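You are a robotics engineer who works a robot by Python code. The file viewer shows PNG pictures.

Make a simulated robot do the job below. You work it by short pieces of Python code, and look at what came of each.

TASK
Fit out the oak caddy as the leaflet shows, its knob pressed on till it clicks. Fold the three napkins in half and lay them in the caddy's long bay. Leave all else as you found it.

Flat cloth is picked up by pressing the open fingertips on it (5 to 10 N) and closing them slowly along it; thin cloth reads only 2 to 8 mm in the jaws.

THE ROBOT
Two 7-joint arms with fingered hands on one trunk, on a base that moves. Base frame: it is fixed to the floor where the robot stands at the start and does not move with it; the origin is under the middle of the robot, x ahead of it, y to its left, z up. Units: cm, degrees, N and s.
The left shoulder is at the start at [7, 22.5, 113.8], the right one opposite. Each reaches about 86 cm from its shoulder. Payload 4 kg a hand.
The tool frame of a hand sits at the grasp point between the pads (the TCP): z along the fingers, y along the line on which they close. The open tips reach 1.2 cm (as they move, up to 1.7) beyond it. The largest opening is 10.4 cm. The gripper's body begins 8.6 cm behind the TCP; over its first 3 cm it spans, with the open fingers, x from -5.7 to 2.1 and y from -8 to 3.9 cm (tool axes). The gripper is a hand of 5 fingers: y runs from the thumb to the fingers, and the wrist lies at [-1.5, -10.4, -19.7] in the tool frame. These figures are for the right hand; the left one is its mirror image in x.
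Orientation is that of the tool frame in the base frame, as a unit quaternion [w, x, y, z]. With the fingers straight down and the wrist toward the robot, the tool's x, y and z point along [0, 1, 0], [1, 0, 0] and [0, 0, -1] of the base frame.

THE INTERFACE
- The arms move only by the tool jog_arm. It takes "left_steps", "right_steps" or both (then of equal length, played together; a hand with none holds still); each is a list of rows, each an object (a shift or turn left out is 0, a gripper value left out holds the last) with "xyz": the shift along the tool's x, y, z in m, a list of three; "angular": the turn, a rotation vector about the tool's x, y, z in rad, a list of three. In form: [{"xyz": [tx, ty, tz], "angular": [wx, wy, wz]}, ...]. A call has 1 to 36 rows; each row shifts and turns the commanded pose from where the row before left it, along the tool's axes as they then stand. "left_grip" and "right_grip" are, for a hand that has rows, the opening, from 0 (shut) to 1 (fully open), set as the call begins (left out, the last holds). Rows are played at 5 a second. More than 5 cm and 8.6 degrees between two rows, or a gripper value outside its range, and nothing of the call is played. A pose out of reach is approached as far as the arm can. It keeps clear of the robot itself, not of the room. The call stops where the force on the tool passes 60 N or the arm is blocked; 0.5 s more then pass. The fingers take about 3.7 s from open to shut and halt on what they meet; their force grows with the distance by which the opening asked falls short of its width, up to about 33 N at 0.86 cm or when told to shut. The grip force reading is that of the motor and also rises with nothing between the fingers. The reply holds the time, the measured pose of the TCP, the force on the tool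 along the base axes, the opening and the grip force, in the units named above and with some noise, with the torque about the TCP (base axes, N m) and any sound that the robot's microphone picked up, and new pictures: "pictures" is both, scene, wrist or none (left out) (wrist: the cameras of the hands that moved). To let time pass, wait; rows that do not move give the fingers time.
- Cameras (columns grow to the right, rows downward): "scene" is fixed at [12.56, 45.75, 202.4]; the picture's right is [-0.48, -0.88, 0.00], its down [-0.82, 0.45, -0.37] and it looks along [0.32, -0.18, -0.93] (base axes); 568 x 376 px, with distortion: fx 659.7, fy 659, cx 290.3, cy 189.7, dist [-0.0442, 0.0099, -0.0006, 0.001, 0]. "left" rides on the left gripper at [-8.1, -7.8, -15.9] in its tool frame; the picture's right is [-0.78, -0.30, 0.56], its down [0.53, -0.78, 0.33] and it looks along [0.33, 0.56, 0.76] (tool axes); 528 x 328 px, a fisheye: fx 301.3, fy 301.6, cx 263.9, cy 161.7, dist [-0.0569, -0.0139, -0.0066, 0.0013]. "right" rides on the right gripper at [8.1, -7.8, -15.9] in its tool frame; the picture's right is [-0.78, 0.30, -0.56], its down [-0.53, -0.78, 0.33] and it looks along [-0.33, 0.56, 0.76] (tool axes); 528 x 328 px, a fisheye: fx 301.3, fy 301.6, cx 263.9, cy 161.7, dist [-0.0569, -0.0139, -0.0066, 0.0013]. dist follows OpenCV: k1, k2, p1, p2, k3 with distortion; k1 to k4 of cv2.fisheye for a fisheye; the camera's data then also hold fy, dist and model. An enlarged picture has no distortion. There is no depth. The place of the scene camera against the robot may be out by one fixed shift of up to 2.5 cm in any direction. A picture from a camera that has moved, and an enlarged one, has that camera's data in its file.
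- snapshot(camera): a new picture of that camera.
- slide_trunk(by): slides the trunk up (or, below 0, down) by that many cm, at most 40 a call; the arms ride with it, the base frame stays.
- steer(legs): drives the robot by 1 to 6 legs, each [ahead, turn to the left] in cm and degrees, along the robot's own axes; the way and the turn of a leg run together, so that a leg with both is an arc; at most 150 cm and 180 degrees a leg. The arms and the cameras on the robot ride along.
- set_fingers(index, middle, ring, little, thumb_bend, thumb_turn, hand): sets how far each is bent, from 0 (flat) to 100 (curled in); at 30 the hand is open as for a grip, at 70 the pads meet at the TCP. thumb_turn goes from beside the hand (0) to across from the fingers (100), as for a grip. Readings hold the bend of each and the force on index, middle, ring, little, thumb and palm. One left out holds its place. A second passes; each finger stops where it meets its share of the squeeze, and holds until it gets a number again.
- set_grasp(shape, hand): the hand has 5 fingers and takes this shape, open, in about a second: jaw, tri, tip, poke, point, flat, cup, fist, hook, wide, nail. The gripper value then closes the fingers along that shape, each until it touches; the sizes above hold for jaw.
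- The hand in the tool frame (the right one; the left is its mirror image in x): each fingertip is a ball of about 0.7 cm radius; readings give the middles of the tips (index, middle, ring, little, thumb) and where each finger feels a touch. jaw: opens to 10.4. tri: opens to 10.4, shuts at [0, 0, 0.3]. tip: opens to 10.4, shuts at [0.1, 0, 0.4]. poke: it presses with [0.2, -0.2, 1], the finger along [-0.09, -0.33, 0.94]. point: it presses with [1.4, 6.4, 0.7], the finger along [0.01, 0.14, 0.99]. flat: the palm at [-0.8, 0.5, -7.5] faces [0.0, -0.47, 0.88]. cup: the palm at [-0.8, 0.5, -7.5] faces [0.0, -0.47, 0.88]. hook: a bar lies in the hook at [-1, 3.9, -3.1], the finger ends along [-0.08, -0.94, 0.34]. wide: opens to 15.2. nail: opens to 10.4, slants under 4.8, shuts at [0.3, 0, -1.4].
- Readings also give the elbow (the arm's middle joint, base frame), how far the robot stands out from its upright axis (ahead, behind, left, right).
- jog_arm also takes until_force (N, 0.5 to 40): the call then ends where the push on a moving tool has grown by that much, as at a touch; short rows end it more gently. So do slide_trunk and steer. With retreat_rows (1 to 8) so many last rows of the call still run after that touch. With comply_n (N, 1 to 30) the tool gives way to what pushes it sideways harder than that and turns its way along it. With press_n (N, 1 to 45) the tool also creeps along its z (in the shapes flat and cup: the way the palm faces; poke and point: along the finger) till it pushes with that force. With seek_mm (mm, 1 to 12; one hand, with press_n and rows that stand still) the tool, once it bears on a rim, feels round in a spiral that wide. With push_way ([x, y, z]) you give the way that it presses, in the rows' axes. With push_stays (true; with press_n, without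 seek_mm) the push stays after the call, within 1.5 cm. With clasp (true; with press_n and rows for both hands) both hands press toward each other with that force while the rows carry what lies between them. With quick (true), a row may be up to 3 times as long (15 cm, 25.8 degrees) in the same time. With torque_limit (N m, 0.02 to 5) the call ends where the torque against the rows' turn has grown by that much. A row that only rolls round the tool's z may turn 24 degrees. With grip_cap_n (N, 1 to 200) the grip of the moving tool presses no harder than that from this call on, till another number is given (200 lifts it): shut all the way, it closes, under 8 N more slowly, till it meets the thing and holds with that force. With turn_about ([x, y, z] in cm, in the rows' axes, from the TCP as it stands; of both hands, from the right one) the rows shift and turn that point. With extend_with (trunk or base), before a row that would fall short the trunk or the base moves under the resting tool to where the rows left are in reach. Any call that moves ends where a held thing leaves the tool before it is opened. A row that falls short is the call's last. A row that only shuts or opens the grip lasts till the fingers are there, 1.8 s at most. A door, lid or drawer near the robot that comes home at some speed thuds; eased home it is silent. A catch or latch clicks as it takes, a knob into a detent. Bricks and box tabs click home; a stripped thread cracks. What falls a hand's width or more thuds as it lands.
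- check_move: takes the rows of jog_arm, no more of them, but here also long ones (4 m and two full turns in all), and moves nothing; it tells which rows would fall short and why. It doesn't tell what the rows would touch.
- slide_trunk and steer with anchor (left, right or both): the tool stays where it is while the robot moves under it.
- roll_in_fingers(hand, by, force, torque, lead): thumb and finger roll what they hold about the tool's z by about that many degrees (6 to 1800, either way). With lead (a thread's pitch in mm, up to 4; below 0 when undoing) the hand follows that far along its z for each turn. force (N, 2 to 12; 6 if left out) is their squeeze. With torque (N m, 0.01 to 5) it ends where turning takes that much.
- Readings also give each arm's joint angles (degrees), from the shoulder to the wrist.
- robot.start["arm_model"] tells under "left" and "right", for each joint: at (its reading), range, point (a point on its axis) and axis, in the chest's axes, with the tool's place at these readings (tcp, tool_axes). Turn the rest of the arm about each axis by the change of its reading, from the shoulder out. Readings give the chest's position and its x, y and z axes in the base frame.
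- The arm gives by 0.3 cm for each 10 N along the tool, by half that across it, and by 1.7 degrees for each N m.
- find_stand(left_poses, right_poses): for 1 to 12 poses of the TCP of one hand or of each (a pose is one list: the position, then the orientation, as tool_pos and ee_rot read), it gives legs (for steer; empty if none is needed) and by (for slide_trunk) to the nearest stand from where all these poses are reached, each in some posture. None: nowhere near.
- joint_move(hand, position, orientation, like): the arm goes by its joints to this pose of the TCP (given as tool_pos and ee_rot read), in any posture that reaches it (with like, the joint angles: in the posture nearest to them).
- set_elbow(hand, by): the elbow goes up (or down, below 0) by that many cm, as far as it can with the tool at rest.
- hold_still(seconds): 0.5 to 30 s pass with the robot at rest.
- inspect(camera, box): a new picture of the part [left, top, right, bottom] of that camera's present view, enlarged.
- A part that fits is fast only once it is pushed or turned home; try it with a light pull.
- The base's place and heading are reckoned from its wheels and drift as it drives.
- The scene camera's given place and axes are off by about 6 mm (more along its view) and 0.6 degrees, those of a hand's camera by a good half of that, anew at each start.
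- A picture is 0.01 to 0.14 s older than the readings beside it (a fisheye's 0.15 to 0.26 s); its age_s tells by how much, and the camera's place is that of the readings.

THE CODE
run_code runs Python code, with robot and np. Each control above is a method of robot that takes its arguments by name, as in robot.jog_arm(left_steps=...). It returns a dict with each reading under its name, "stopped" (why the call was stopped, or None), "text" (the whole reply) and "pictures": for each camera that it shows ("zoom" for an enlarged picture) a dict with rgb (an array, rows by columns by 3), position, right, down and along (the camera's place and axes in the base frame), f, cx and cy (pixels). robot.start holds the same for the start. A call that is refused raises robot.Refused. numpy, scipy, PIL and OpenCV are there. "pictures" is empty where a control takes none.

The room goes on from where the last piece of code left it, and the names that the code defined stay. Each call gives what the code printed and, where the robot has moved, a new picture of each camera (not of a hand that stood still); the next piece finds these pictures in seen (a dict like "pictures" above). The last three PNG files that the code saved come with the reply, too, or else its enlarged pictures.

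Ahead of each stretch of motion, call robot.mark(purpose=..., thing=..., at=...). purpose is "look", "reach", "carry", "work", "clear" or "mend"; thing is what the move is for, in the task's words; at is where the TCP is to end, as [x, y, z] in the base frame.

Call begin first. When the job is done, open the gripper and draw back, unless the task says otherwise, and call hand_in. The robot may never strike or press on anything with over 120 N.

Request:
begin()

```text
The code runs in /workdir/runs/start0.
time: 0.0
left_tool_pos: [47.3, 38.82, 99.6]
left_ee_rot: [-0.001, 0.707, 0.707, -0.001]
left_wrist_force: [0.0, 0.0, 0.0]
left_torque: [0.0, 0.0, 0.0]
left_opening: 10.37
left_grip_force: 0.1
left_shape: jaw
left_bend: [30.0, 30.0, 30.0, 30.0, 30.0, 97.0]
left_finger forces: [0.0, 0.1, 0.1, 0.1, 0.1, 0.1]
left_fingertips: [[-0.62, 5.79, 0.3], [1.17, 6.01, 0.43], [2.78, 6.02, -0.06], [4.29, 5.64, -1.81], [-0.02, -5.91, 0.21]]
left_joint angles: [22.8, 67.7, 1.6, 120.7, 64.5, -89.9, 27.6]
left_elbow: [13.7, 53.0, 103.1]
right_tool_pos: [48.56, -7.05, 90.15]
right_ee_rot: [0.0, 0.707, 0.707, 0.0]
right_wrist_force: [0.0, 0.0, 0.0]
right_torque: [0.0, 0.0, 0.0]
right_opening: 10.37
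right_grip_force: 0.1
right_shape: jaw
right_bend: [30.0, 30.0, 30.0, 30.0, 30.0, 97.0]
right_finger forces: [0.0, 0.0, 0.0, 0.0, 0.0, 0.0]
right_fingertips: [[0.56, 5.77, 0.31], [-1.12, 5.93, 0.36], [-2.86, 5.87, -0.03], [-4.34, 5.75, -1.89], [-0.02, -5.93, 0.2]]
right_joint angles: [66.9, 32.4, -72.9, 122.6, 38.2, -98.3, 78.2]
right_elbow: [33.8, -38.5, 103.0]
trunk travel left (down, up): [-63.3, 30.7]
robot x, y, heading: [-0.28, -0.34, 0.0]
stands out: [56.0, 27.0, 61.0, 46.0]
chest position: [0.02, 0.01, 113.81]
chest axes: [[1.0, 0.0, -0.0002], [0.0, 1.0, -0.0001], [0.0002, 0.0001, 1.0]]
at 0 s; pictures: scene, right, left
```

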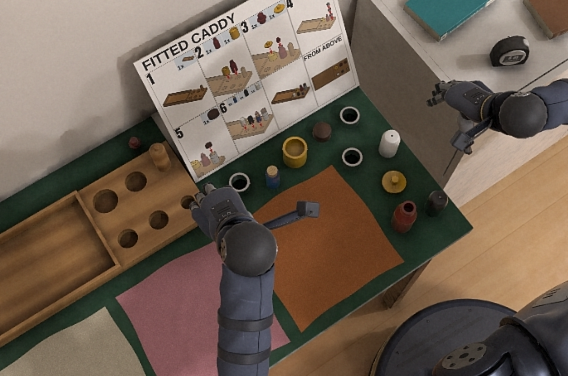

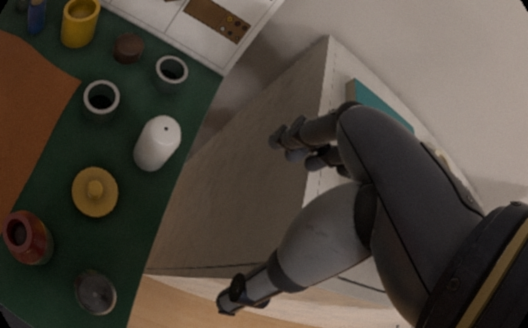

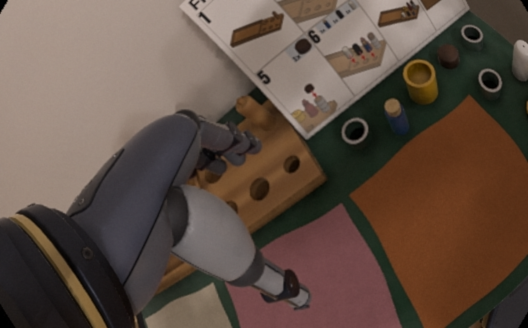

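```python
print(robot.start.keys())
from PIL import Image
import os
print(os.getcwd(), os.listdir('.'))
r=robot.inspect(camera='scene', box=[130,0,370,190])
z=r['pictures']['zoom']; print({k:(v if k!='rgb' else v.shape) for k,v in z.items()})
print(r['text'])
for k,v in robot.start['pictures'].items(): print(k,{kk:(vv if kk!='rgb' else vv.shape) for kk,vv in v.items()})
print(robot.start['arm_model'])
```

```text
dict_keys(['stopped', 'text', 'time', 'left_tool_pos', 'left_ee_rot', 'left_wrist_force', 'left_torque', 'left_opening', 'left_grip_force', 'left_shape', 'left_bend', 'left_finger forces', 'left_fingertips', 'left_joint angles', 'left_elbow', 'right_tool_pos', 'right_ee_rot', 'right_wrist_force', 'right_torque', 'right_opening', 'right_grip_force', 'right_shape', 'right_bend', 'right_finger forces', 'right_fingertips', 'right_joint angles', 'right_elbow', 'trunk travel left (down, up)', 'robot x, y, heading', 'stands out', 'chest position', 'chest axes', 'pictures', 'arm_model'])
/workdir/runs/start0 ['now.json', '.link', '.new', '.mark', '.shown', 'printed.txt', 'pics']
{'position': array([ 12.56,  45.75, 202.4 ]), 'right': array([-0.4793, -0.8776,  0.    ]), 'down': array([-0.8158,  0.4456, -0.3686]), 'along': array([ 0.3235, -0.1767, -0.9296]), 'f': 1297.9, 'cx': 364.1, 'cy': 375.8, 'age_s': 0.104, 'rgb': (377, 568, 3)}
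1.97 times; it has an f, cx and cy of its own
scene {'position': array([ 12.56,  45.75, 202.4 ]), 'right': array([-0.4793, -0.8776,  0.    ]), 'down': array([-0.8158,  0.4456, -0.3686]), 'along': array([ 0.3235, -0.1767, -0.9296]), 'f': 659.7, 'cx': 290.3, 'cy': 189.7, 'fy': 659.0, 'dist': array([-0.0442,  0.0099, -0.0006,  0.001 ,  0.    ]), 'model': 'radial', 'age_s': 0.104, 'rgb': (376, 568, 3)}
right {'position': array([ 40.73,   1.04, 106.1 ]), 'right': array([ 0.2971, -0.7756,  0.5569]), 'down': array([-0.7772, -0.5352, -0.3308]), 'along': array([ 0.5548, -0.3346, -0.7618]), 'f': 301.3, 'cx': 263.9, 'cy': 161.7, 'fy': 301.6, 'dist': array([-0.0569, -0.0139, -0.0066,  0.0013]), 'model': 'fisheye', 'age_s': 0.249, 'rgb': (328, 528, 3)}
left {'position': array([ 39.5 ,  30.72, 115.52]), 'right': array([-0.296 , -0.7774, -0.5551]), 'down': array([-0.7786,  0.533 , -0.3313]), 'along': array([ 0.5534,  0.3341, -0.763 ]), 'f': 301.3, 'cx': 263.9, 'cy': 161.7, 'fy': 301.6, 'dist': array([-0.0569, -0.0139, -0.0066,  0.0013]), 'model': 'fisheye', 'age_s': 0.219, 'rgb': (328, 528, 3)}
{'left': {'at': [22.75, 67.66, 1.56, 120.66, 64.54, -89.9, 27.6], 'range': [[-66.0, 170.0], [-23.0, 147.0], [-147.0, 147.0], [2.0, 144.0], [-164.0, 164.0], [-115.0, 115.0], [-172.0, 172.0]], 'point': [[6.98, 15.49, 0.01], [6.98, 22.49, 0.01], [8.44, 31.64, -3.46], [13.66, 53.03, -10.73], [21.88, 50.04, -5.65], [36.84, 40.29, 5.55], [40.15, 40.29, 1.16]], 'axis': [[0.0, -1.0, -0.0001], [0.9221, -0.0001, 0.3869], [-0.1471, -0.925, 0.3504], [0.3827, -0.3799, -0.8421], [-0.7096, 0.4628, -0.5313], [-0.3696, -0.8865, -0.2785], [-0.6011, -0.0004, 0.7992]], 'slides': [False, False, False, False, False, False, False], 'tcp': [47.27, 38.79, -14.18], 'tool_axes': [[-0.0007, 1.0, 0.0], [1.0, 0.0007, -0.0009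], [-0.0009, -0.0001, -1.0]]}, 'right': {'at': [66.87, 32.36, -72.9, 122.56, 38.22, -98.28, 78.19], 'range': [[-66.0, 170.0], [-23.0, 147.0], [-147.0, 147.0], [2.0, 144.0], [-164.0, 164.0], [-115.0, 115.0], [-172.0, 172.0]], 'point': [[6.98, -15.51, 0.01], [6.98, -22.51, 0.0], [14.67, -27.81, -3.28], [33.79, -38.56, -10.81], [36.48, -28.99, -8.94], [38.08, -8.57, -3.94], [41.39, -8.57, -8.33]], 'axis': [[0.0, -1.0, -0.0001], [-0.3927, 0.0001, -0.9196], [0.7768, -0.5352, -0.3318], [0.2307, -0.2485, 0.9408], [0.0758, 0.9685, 0.2372], [0.7814, -0.2055, 0.5892], [0.602, -0.0003, -0.7985]], 'slides': [False, False, False, False, False, False, False], 'tcp': [48.53, -7.07, -23.66], 'tool_axes': [[0.0008, 1.0, 0.0003], [1.0, -0.0008, 0.0002], [0.0002, 0.0003, -1.0]]}}
at 0 s; pictures: 002_zoom.png
```

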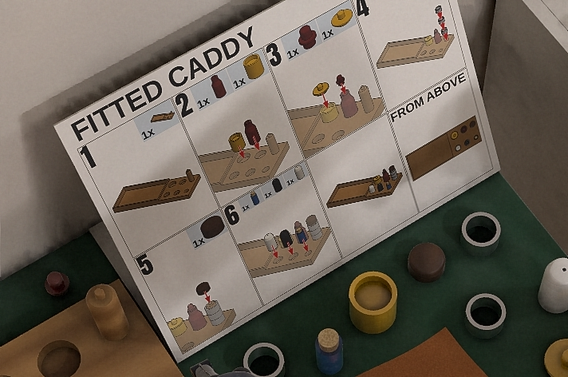

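```python
import cv2
def zoom(cam,box,name=None,up=1):
    r=robot.inspect(camera=cam, box=box)
    z=r['pictures']['zoom']
    if name:
        im=z['rgb']
        if up!=1: im=cv2.resize(im,None,fx=up,fy=up,interpolation=cv2.INTER_CUBIC)
        Image.fromarray(im).save(name)
    return z
z1=zoom('scene',[185,15,275,95],'a.png',2)
z2=zoom('scene',[235,0,325,80],'b.png',2)
z3=zoom('scene',[275,-0,365,70],'c.png',2)
print(z1['rgb'].shape)
```

```text
(377, 568, 3)
at 0 s; pictures: a.png, b.png, c.png
```

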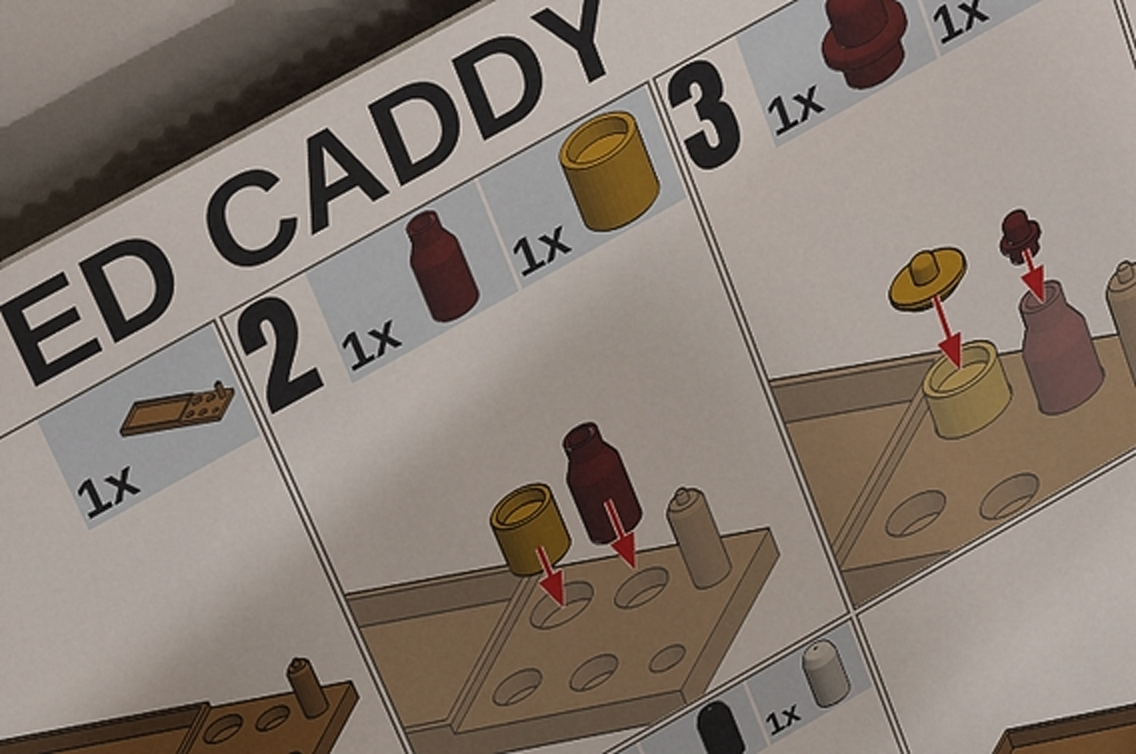

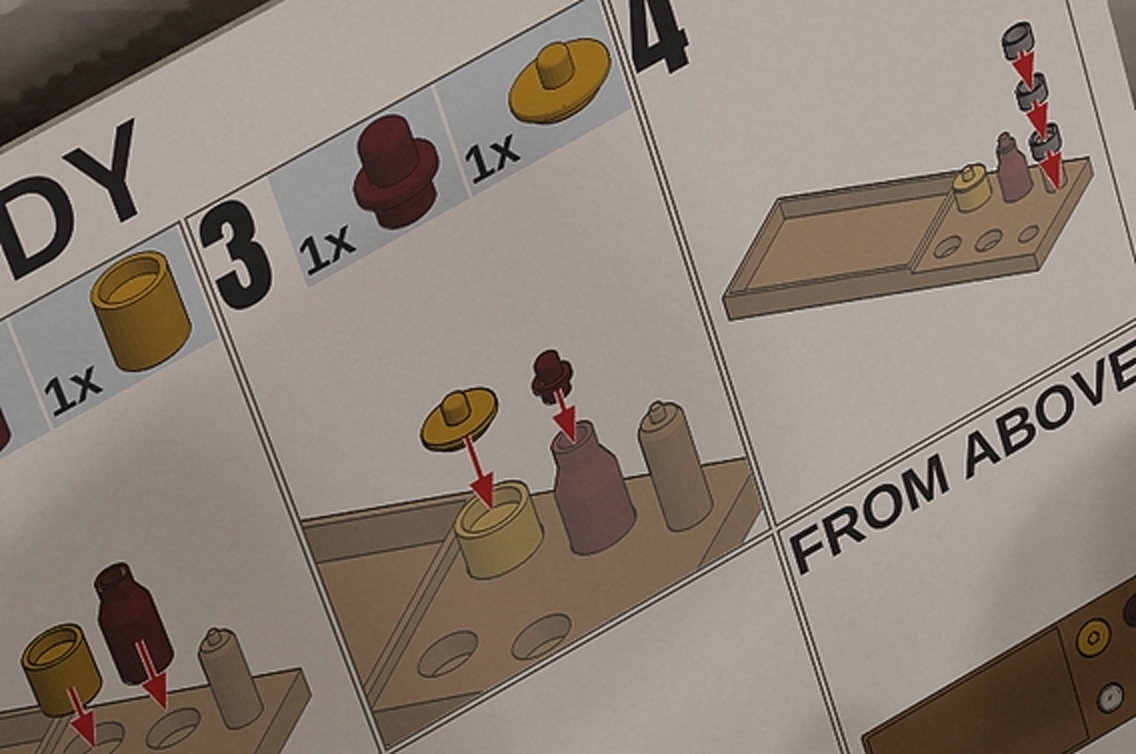

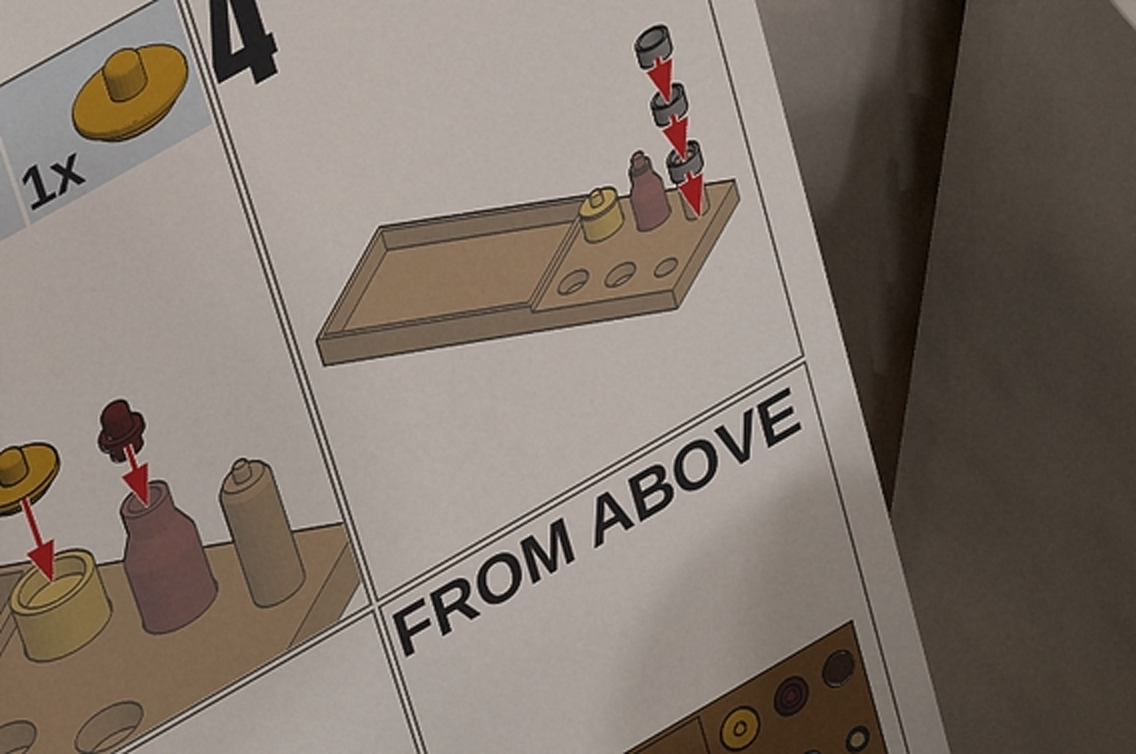

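```python
z1=zoom('scene',[160,100,250,180],'a.png',2)
z2=zoom('scene',[210,75,300,145],'b.png',2)
z3=zoom('scene',[270,45,365,115],'c.png',2)
```

```text
at 0 s; pictures: a.png, b.png, c.png
```

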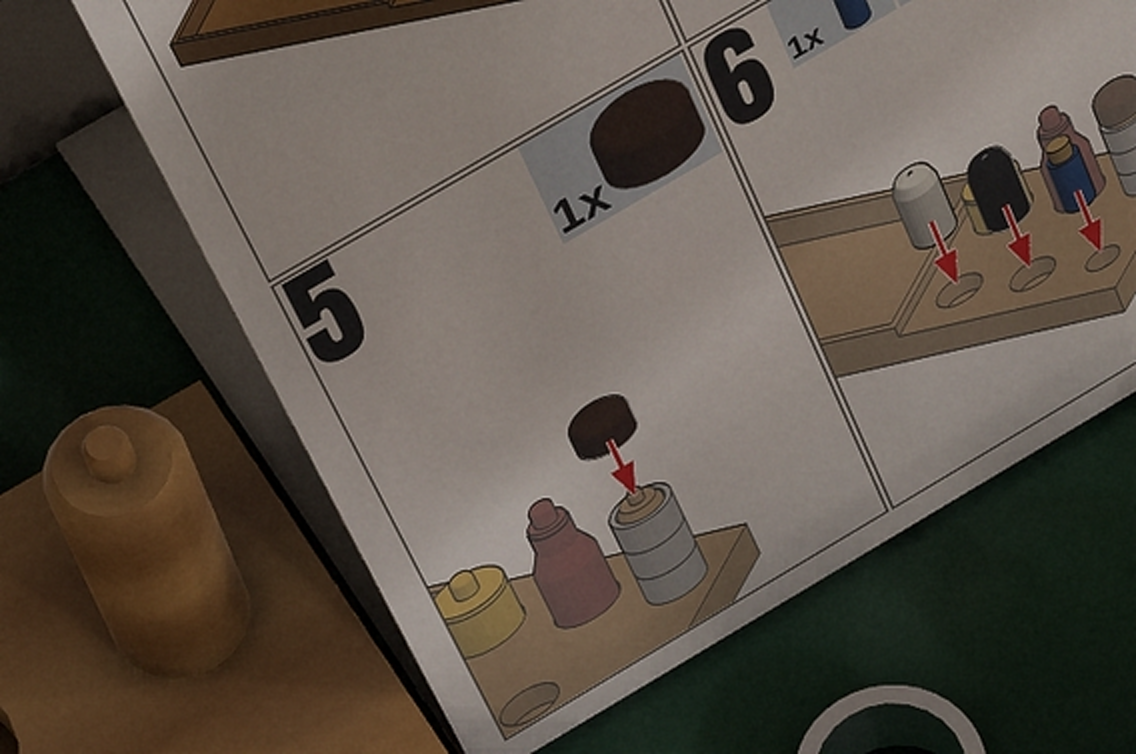

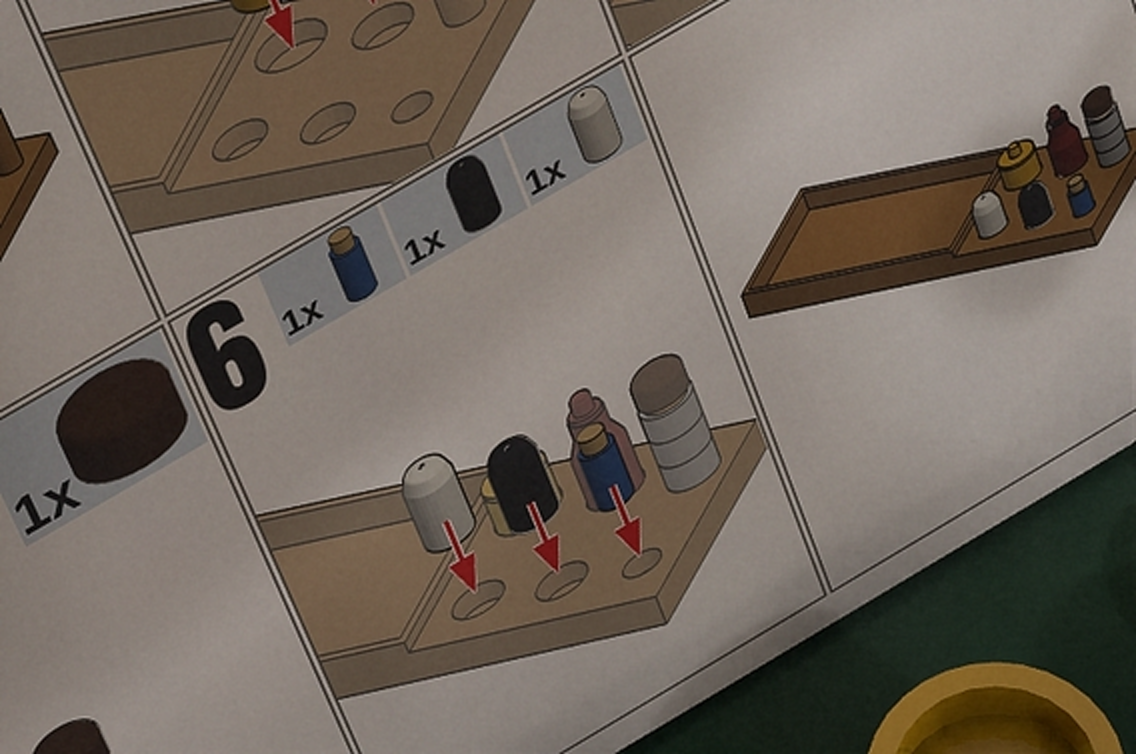

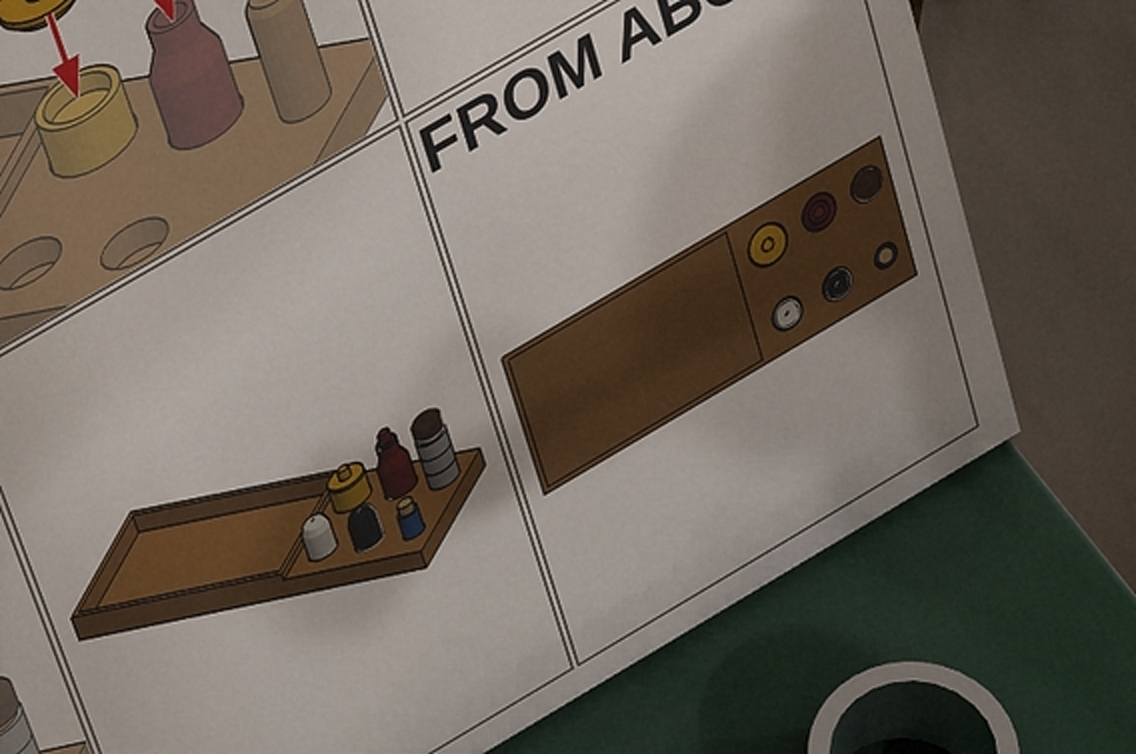

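```python
zA=zoom('scene',[255,95,405,195],'a.png',2)
zB=zoom('scene',[345,120,475,240],'b.png',2)
zC=zoom('scene',[70,125,255,255],'c.png',2)
```

```text
at 0 s; pictures: a.png, b.png, c.png
```

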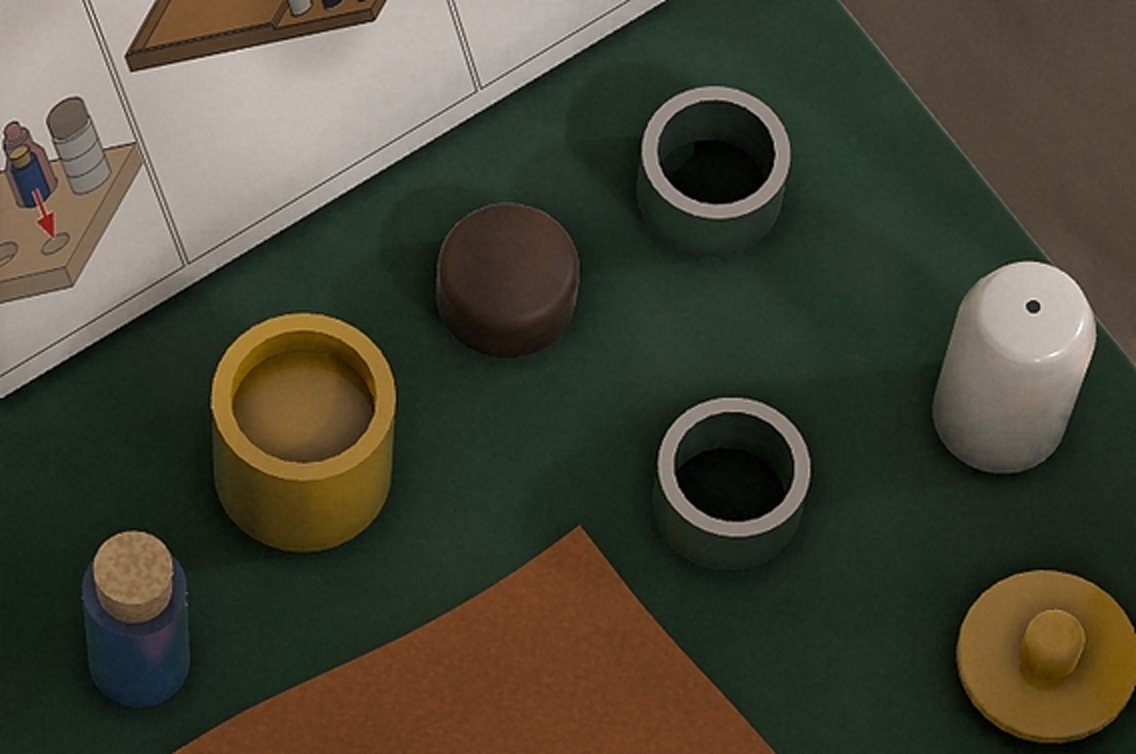

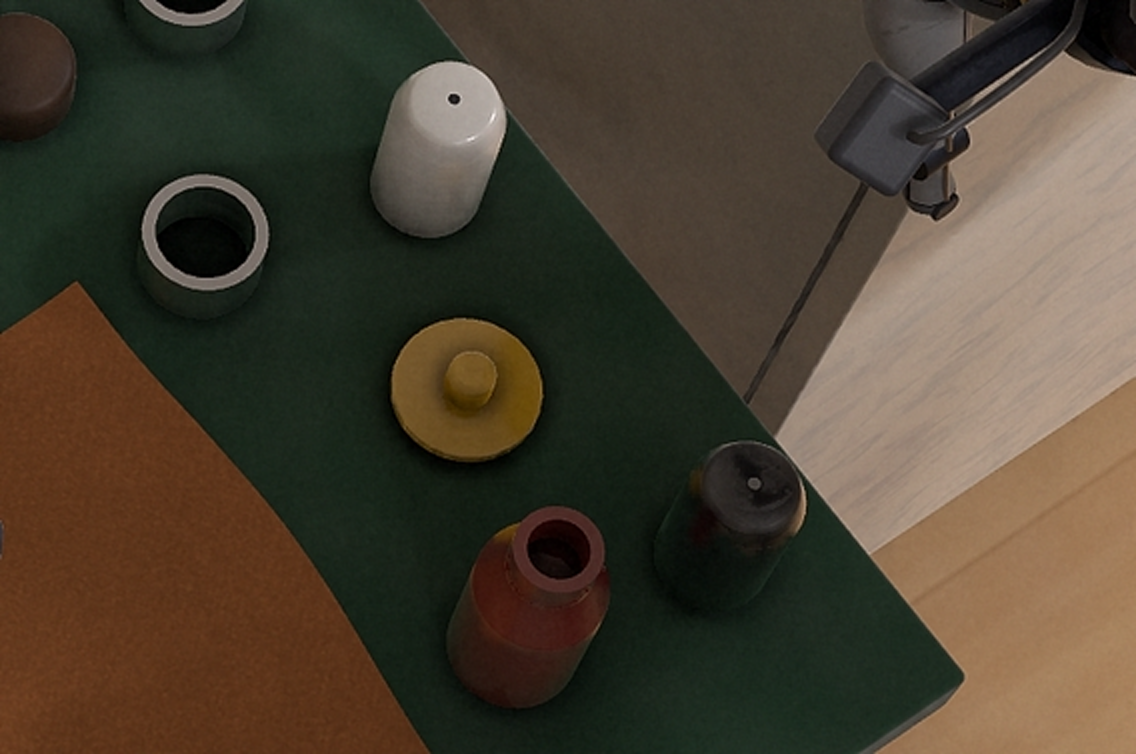

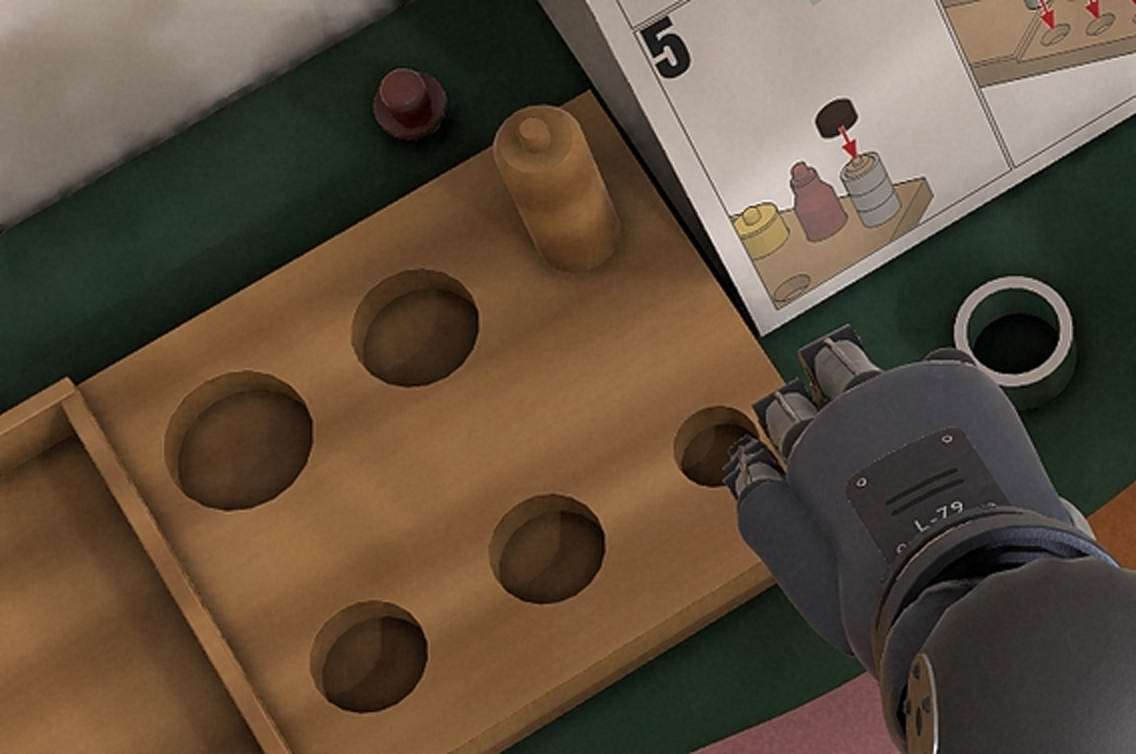

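```python
S0=robot.start['pictures']
Image.fromarray(cv2.resize(S0['scene']['rgb'],None,fx=2.5,fy=2.5,interpolation=cv2.INTER_CUBIC)).save('a.png')
zR=zoom('right',[0,0,260,170],'b.png',2)
zL=zoom('left',[320,0,528,160],'c.png',2)
```

```text
at 0 s; pictures: a.png, b.png, c.png
```

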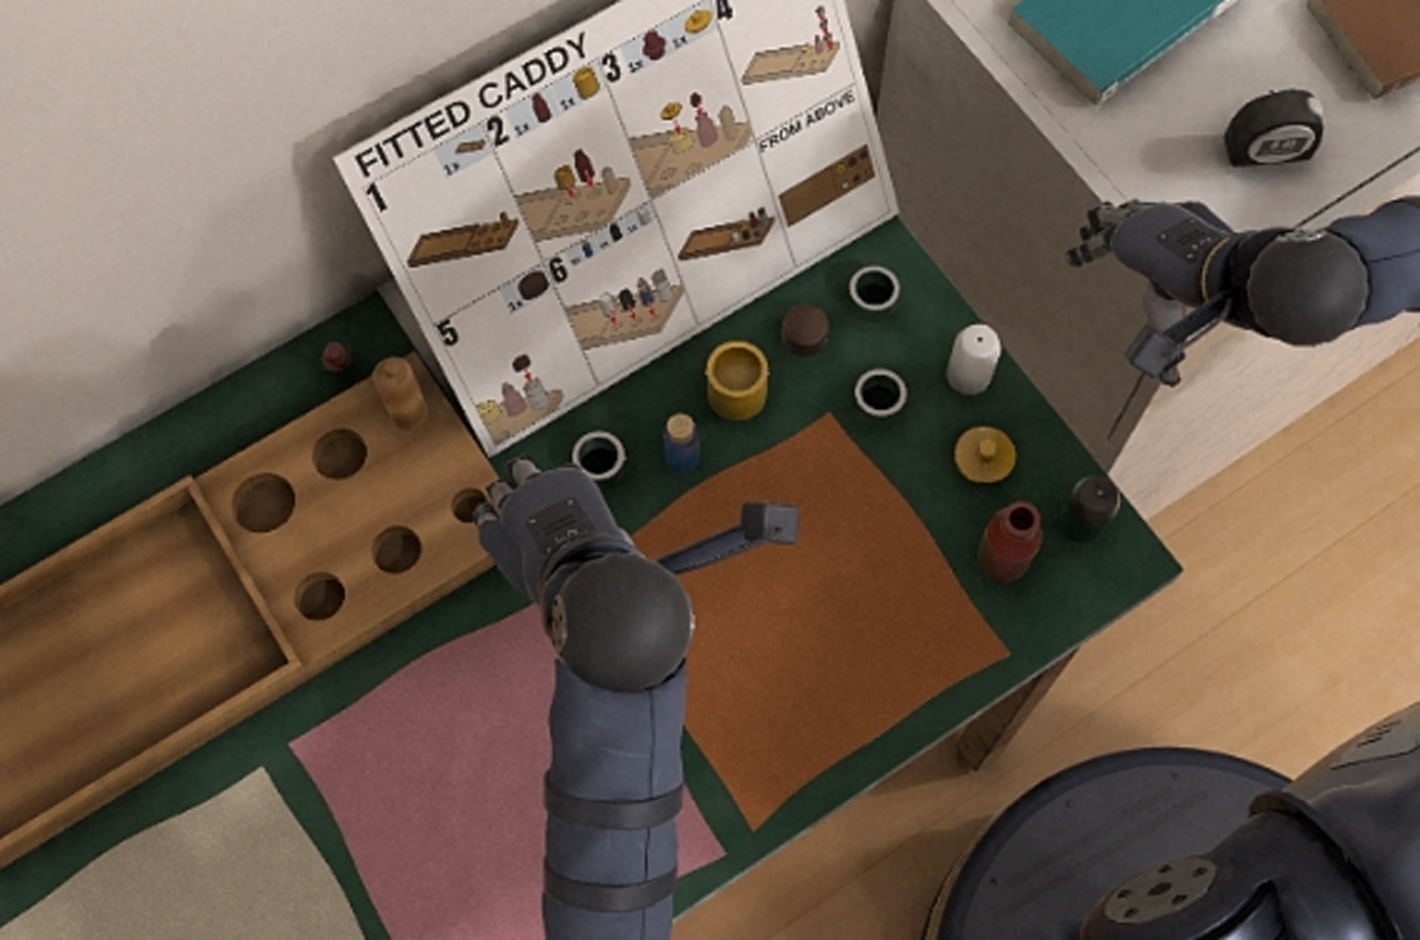

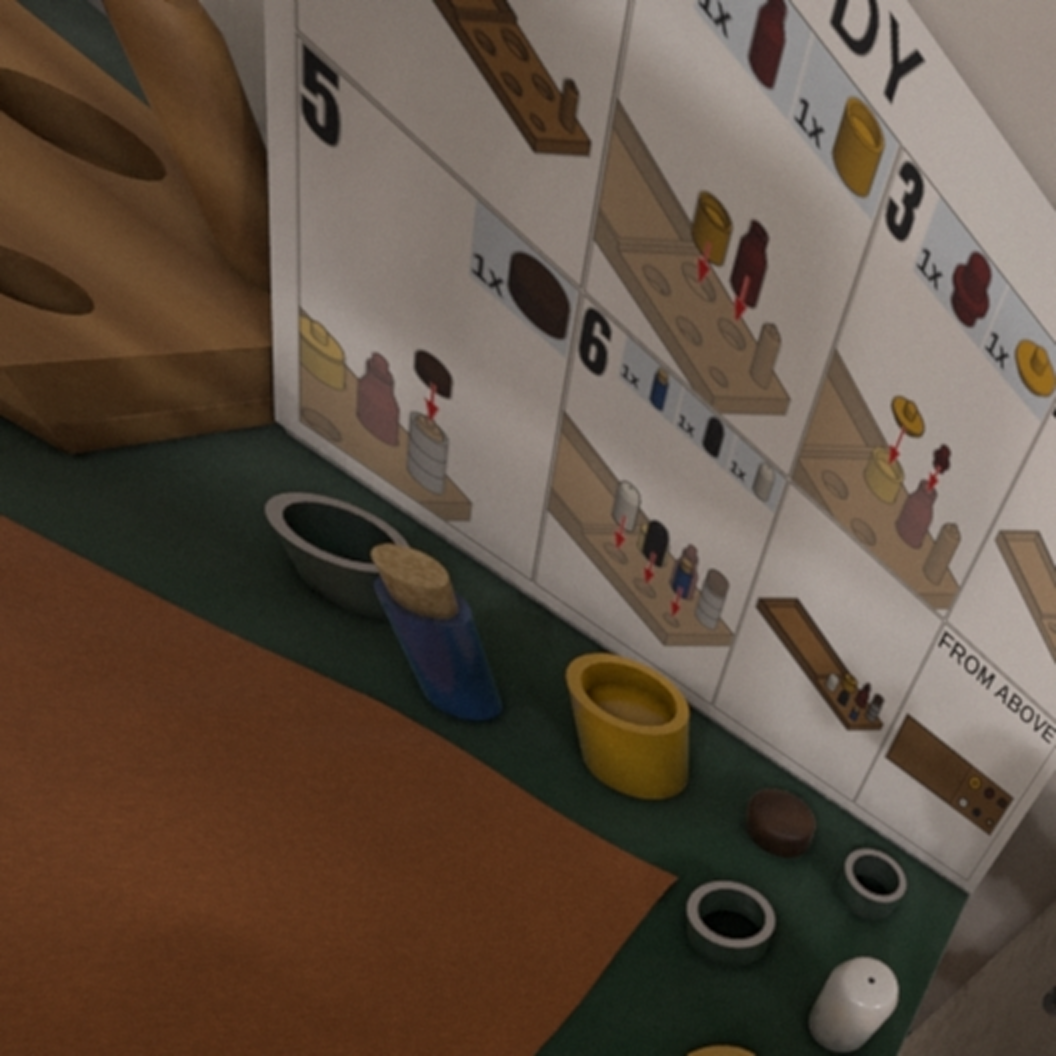

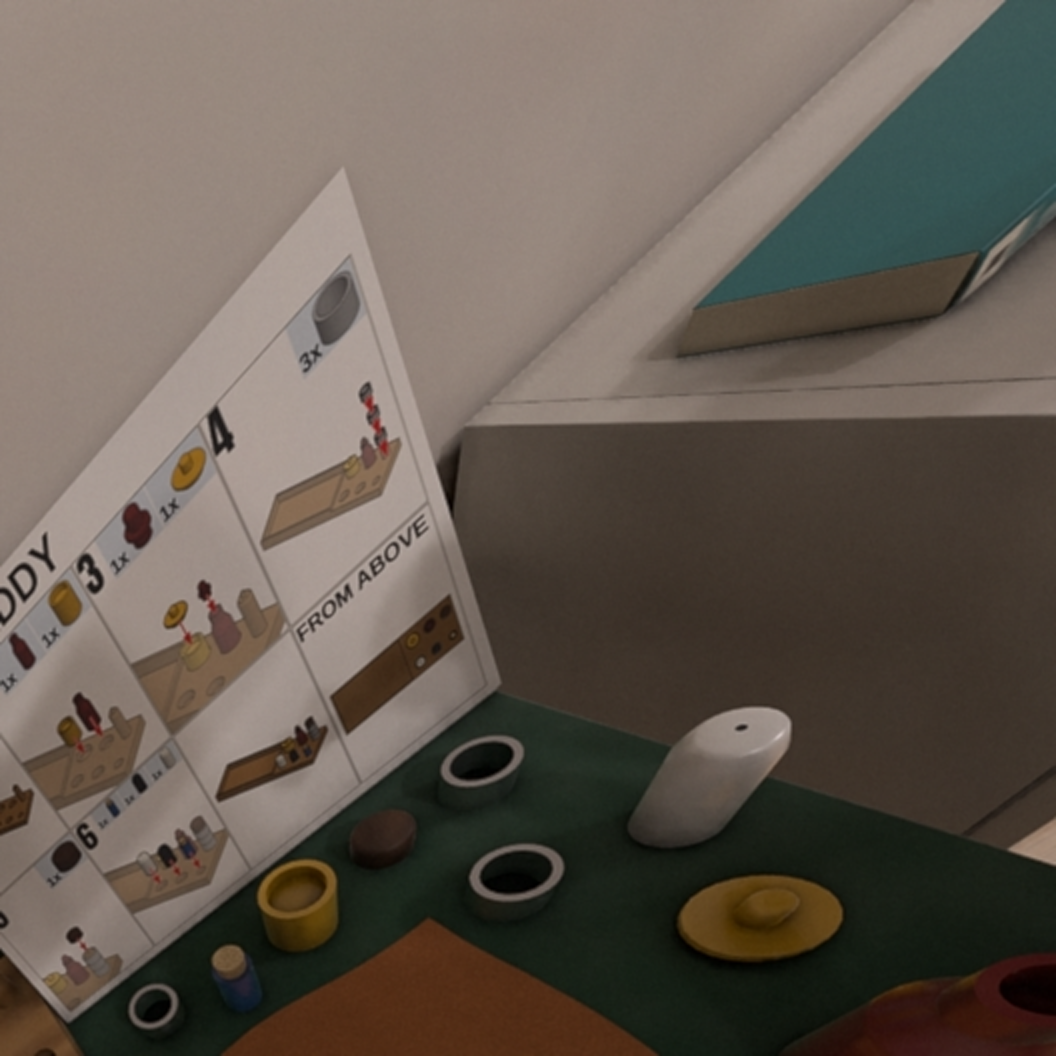

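```python
from scipy.spatial.transform import Rotation as Rot
from scipy.optimize import least_squares
np.set_printoptions(precision=2,suppress=True,linewidth=160)
def axes(p): return np.array([p['right'],p['down'],p['along']],float).T
def ray(p,u,v,up=1):
    u=(u+0.5)/up-0.5; v=(v+0.5)/up-0.5
    fy=p.get('fy',p['f'])
    m=p.get('model')
    K=np.array([[p['f'],0,p['cx']],[0,fy,p['cy']],[0,0,1.]])
    if m=='fisheye':
        q=cv2.fisheye.undistortPoints(np.array([[[u,v]]],float),K,np.array(p['dist'],float))[0,0]
    elif m=='radial':
        q=cv2.undistortPoints(np.array([[[u,v]]],float),K,np.array(p['dist'],float))[0,0]
    else: q=np.array([(u-p['cx'])/p['f'],(v-p['cy'])/fy])
    d=axes(p)@np.array([q[0],q[1],1.]); return np.array(p['position'],float),d/np.linalg.norm(d)
def proj(p,P,up=1):
    P=np.atleast_2d(np.array(P,float))
    c=np.linalg.solve(axes(p),(P-np.array(p['position'])).T).T
    fy=p.get('fy',p['f']); m=p.get('model')
    x=c[:,0]/c[:,2]; y=c[:,1]/c[:,2]
    if m=='fisheye':
        r=np.hypot(c[:,0],c[:,1]); th=np.arctan2(r,c[:,2]); k=p['dist']
        td=th*(1+k[0]*th**2+k[1]*th**4+k[2]*th**6+k[3]*th**8)
        x=td*c[:,0]/np.maximum(r,1e-9); y=td*c[:,1]/np.maximum(r,1e-9)
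    elif m=='radial':
        k1,k2,p1,p2,k3=p['dist']; r2=x*x+y*y; g=1+k1*r2+k2*r2*r2+k3*r2**3
        x,y=x*g+2*p1*x*y+p2*(r2+2*x*x), y*g+p1*(r2+2*y*y)+2*p2*x*y
    uv=np.stack([x*p['f']+p['cx'],y*fy+p['cy']],1)
    return (uv+0.5)*up-0.5
def onz(p,u,v,z,up=1):
    o,d=ray(p,u,v,up); return o+d*(z-o[2])/d[2]
def tri(rays):
    A=np.zeros((3,3)); b=np.zeros(3)
    for o,d in rays:
        M=np.eye(3)-np.outer(d,d); A+=M; b+=M@o
    P=np.linalg.solve(A,b)
    return P,[round(float(np.linalg.norm(np.cross(P-o,d))),2) for o,d in rays]
F={'whitehole':[(zA,1033,306,2),(zR,871,981,2),(zL,741,727,2)],
'orcorner':[(zA,580,525,2),(zR,678,878,2),(zL,429,919,2)],
'ringA':[(zA,716,152,2),(zR,875,875,2),(zL,482,760,2)],
'ringB':[(zA,734,466,2),(zR,730,916,2),(zL,517,874,2)],
'ringC':[(zC,1013,331,2),(zR,338,530,2),(zL,154,1005,2)],
'pot':[(zA,303,395,2),(zR,628,693,2),(zL,298,888,2)],
'lfR':[(S0['scene'],897,216,2.5),(zR,968,893,2),(zL,499,684,2)],
'lfL':[(zC,762,335,2),(zR,275,421,2),(zL,72,1022,2)]}
for k,v in F.items():
    rs=[ray(*a) for a in v]
    print(k,tri(rs[1:]),tri(rs))
print({k:(v if k!='rgb' else v.shape) for k,v in zR.items()})
```

```text
whitehole (array([55.39,  0.79, 81.11]), [0.12, 0.12]) (array([55.24,  0.16, 81.38]), [1.24, 0.62, 0.71])
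orcorner (array([57.81, 13.18, 74.83]), [0.15, 0.15]) (array([57.37, 12.57, 75.8 ]), [1.16, 0.23, 0.99])
ringA (array([65.17,  4.56, 77.15]), [0.21, 0.21]) (array([64.85,  4.01, 77.68]), [1.22, 0.46, 0.85])
ringB (array([56.38,  9.17, 77.01]), [0.09, 0.09]) (array([56.09,  8.58, 77.79]), [1.23, 0.37, 0.93])
ringC (array([62.18, 31.93, 78.07]), [0.1, 0.1]) (array([61.76, 31.22, 78.88]), [0.67, 0.1, 0.71])
pot (array([62.64, 19.11, 80.29]), [0.17, 0.17]) (array([62.25, 18.47, 81.03]), [1.01, 0.15, 0.9])
lfR (array([71.44, -1.75, 75.12]), [0.21, 0.21]) (array([71.22, -2.26, 75.41]), [1.12, 0.51, 0.71])
lfL (array([66.67, 39.12, 76.44]), [0.2, 0.2]) (array([66.51, 38.66, 76.92]), [0.52, 0.03, 0.53])
{'position': array([ 40.73,   1.04, 106.1 ]), 'right': array([ 0.3 , -0.78,  0.56]), 'down': array([-0.78, -0.54, -0.33]), 'along': array([ 0.55, -0.33, -0.76]), 'f': 241.4, 'cx': 517.5, 'cy': 517.5, 'age_s': 0.249, 'rgb': (528, 528, 3)}
at 0 s; pictures: none, as the robot has not moved
```

```python
zR1=zoom('right',[60,20,230,170],'a.png',2)
zR2=zoom('right',[0,150,190,328],'b.png',2)
zL1=zoom('left',[190,80,380,250],'c.png',2)
for z in (zR1,zR2,zL1): print(z['f'],z['cx'],z['cy'],z['rgb'].shape)
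```

```text
612.9 597.2 460.6 (528, 528, 3)
239.5 513.4 14.2 (528, 528, 3)
768.8 200.2 253.8 (528, 528, 3)
at 0 s; pictures: a.png, b.png, c.png
```

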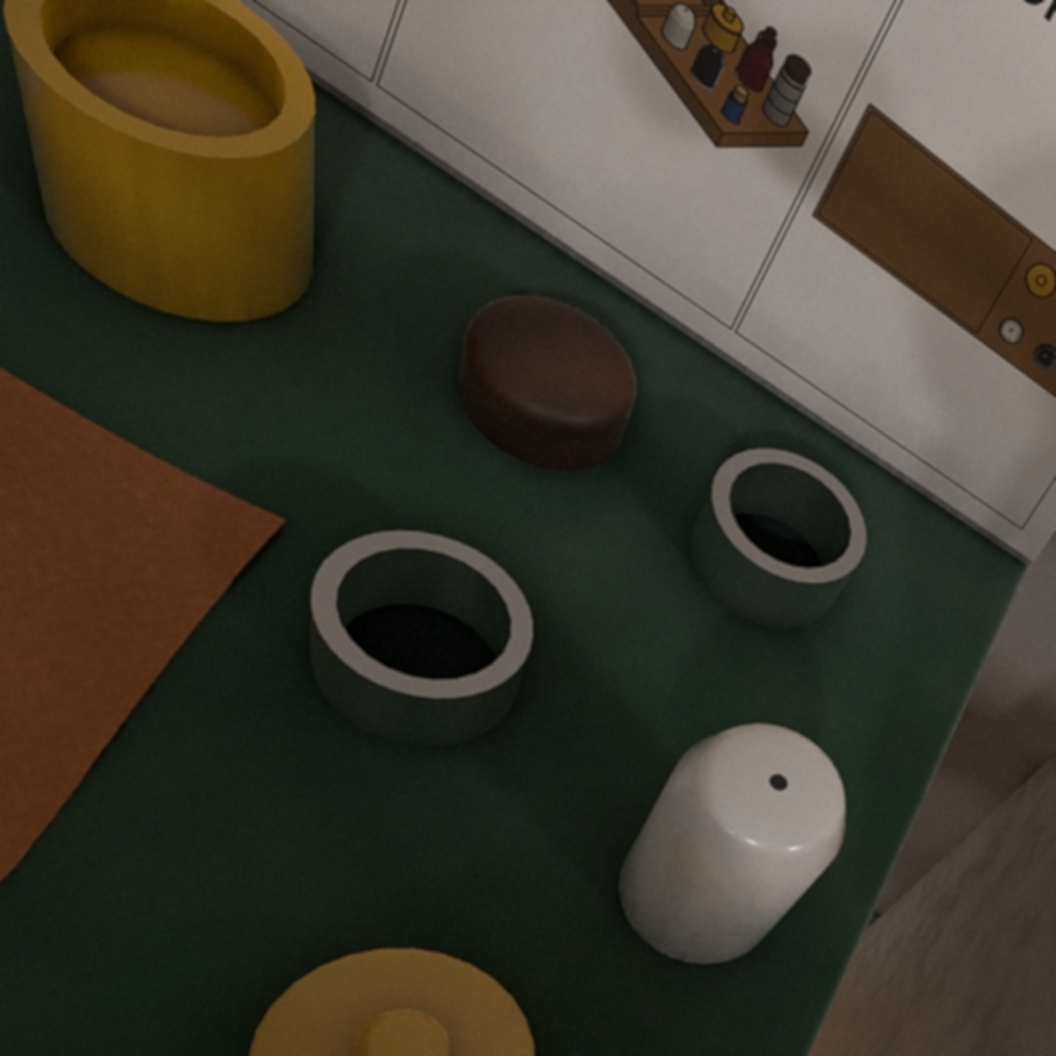

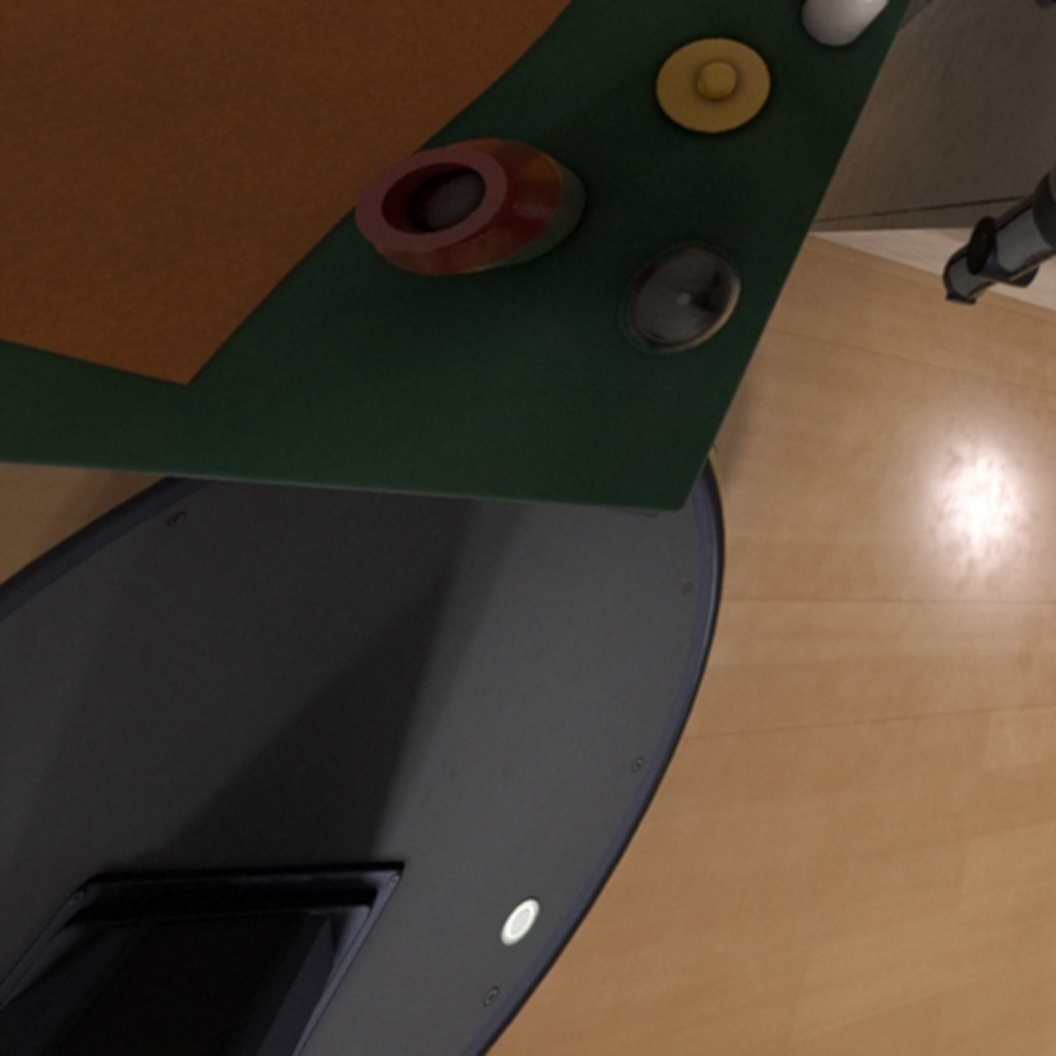

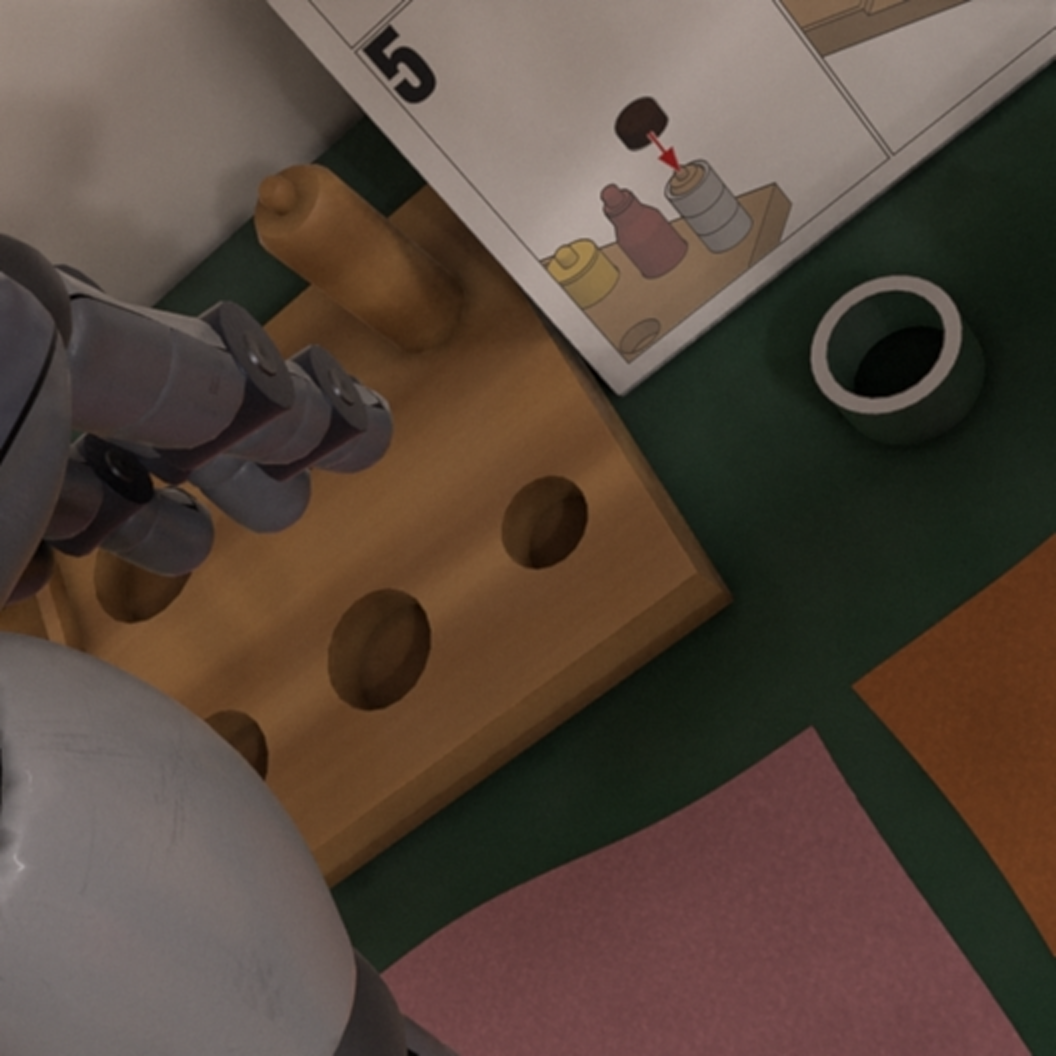

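```python
zL2=zoom('left',[330,20,500,180],'a.png',2)
zL3=zoom('left',[120,130,528,328],'b.png',2)
zS4=zoom('scene',[0,170,300,376],'c.png',2)
```

```text
at 0 s; pictures: a.png, b.png, c.png
```

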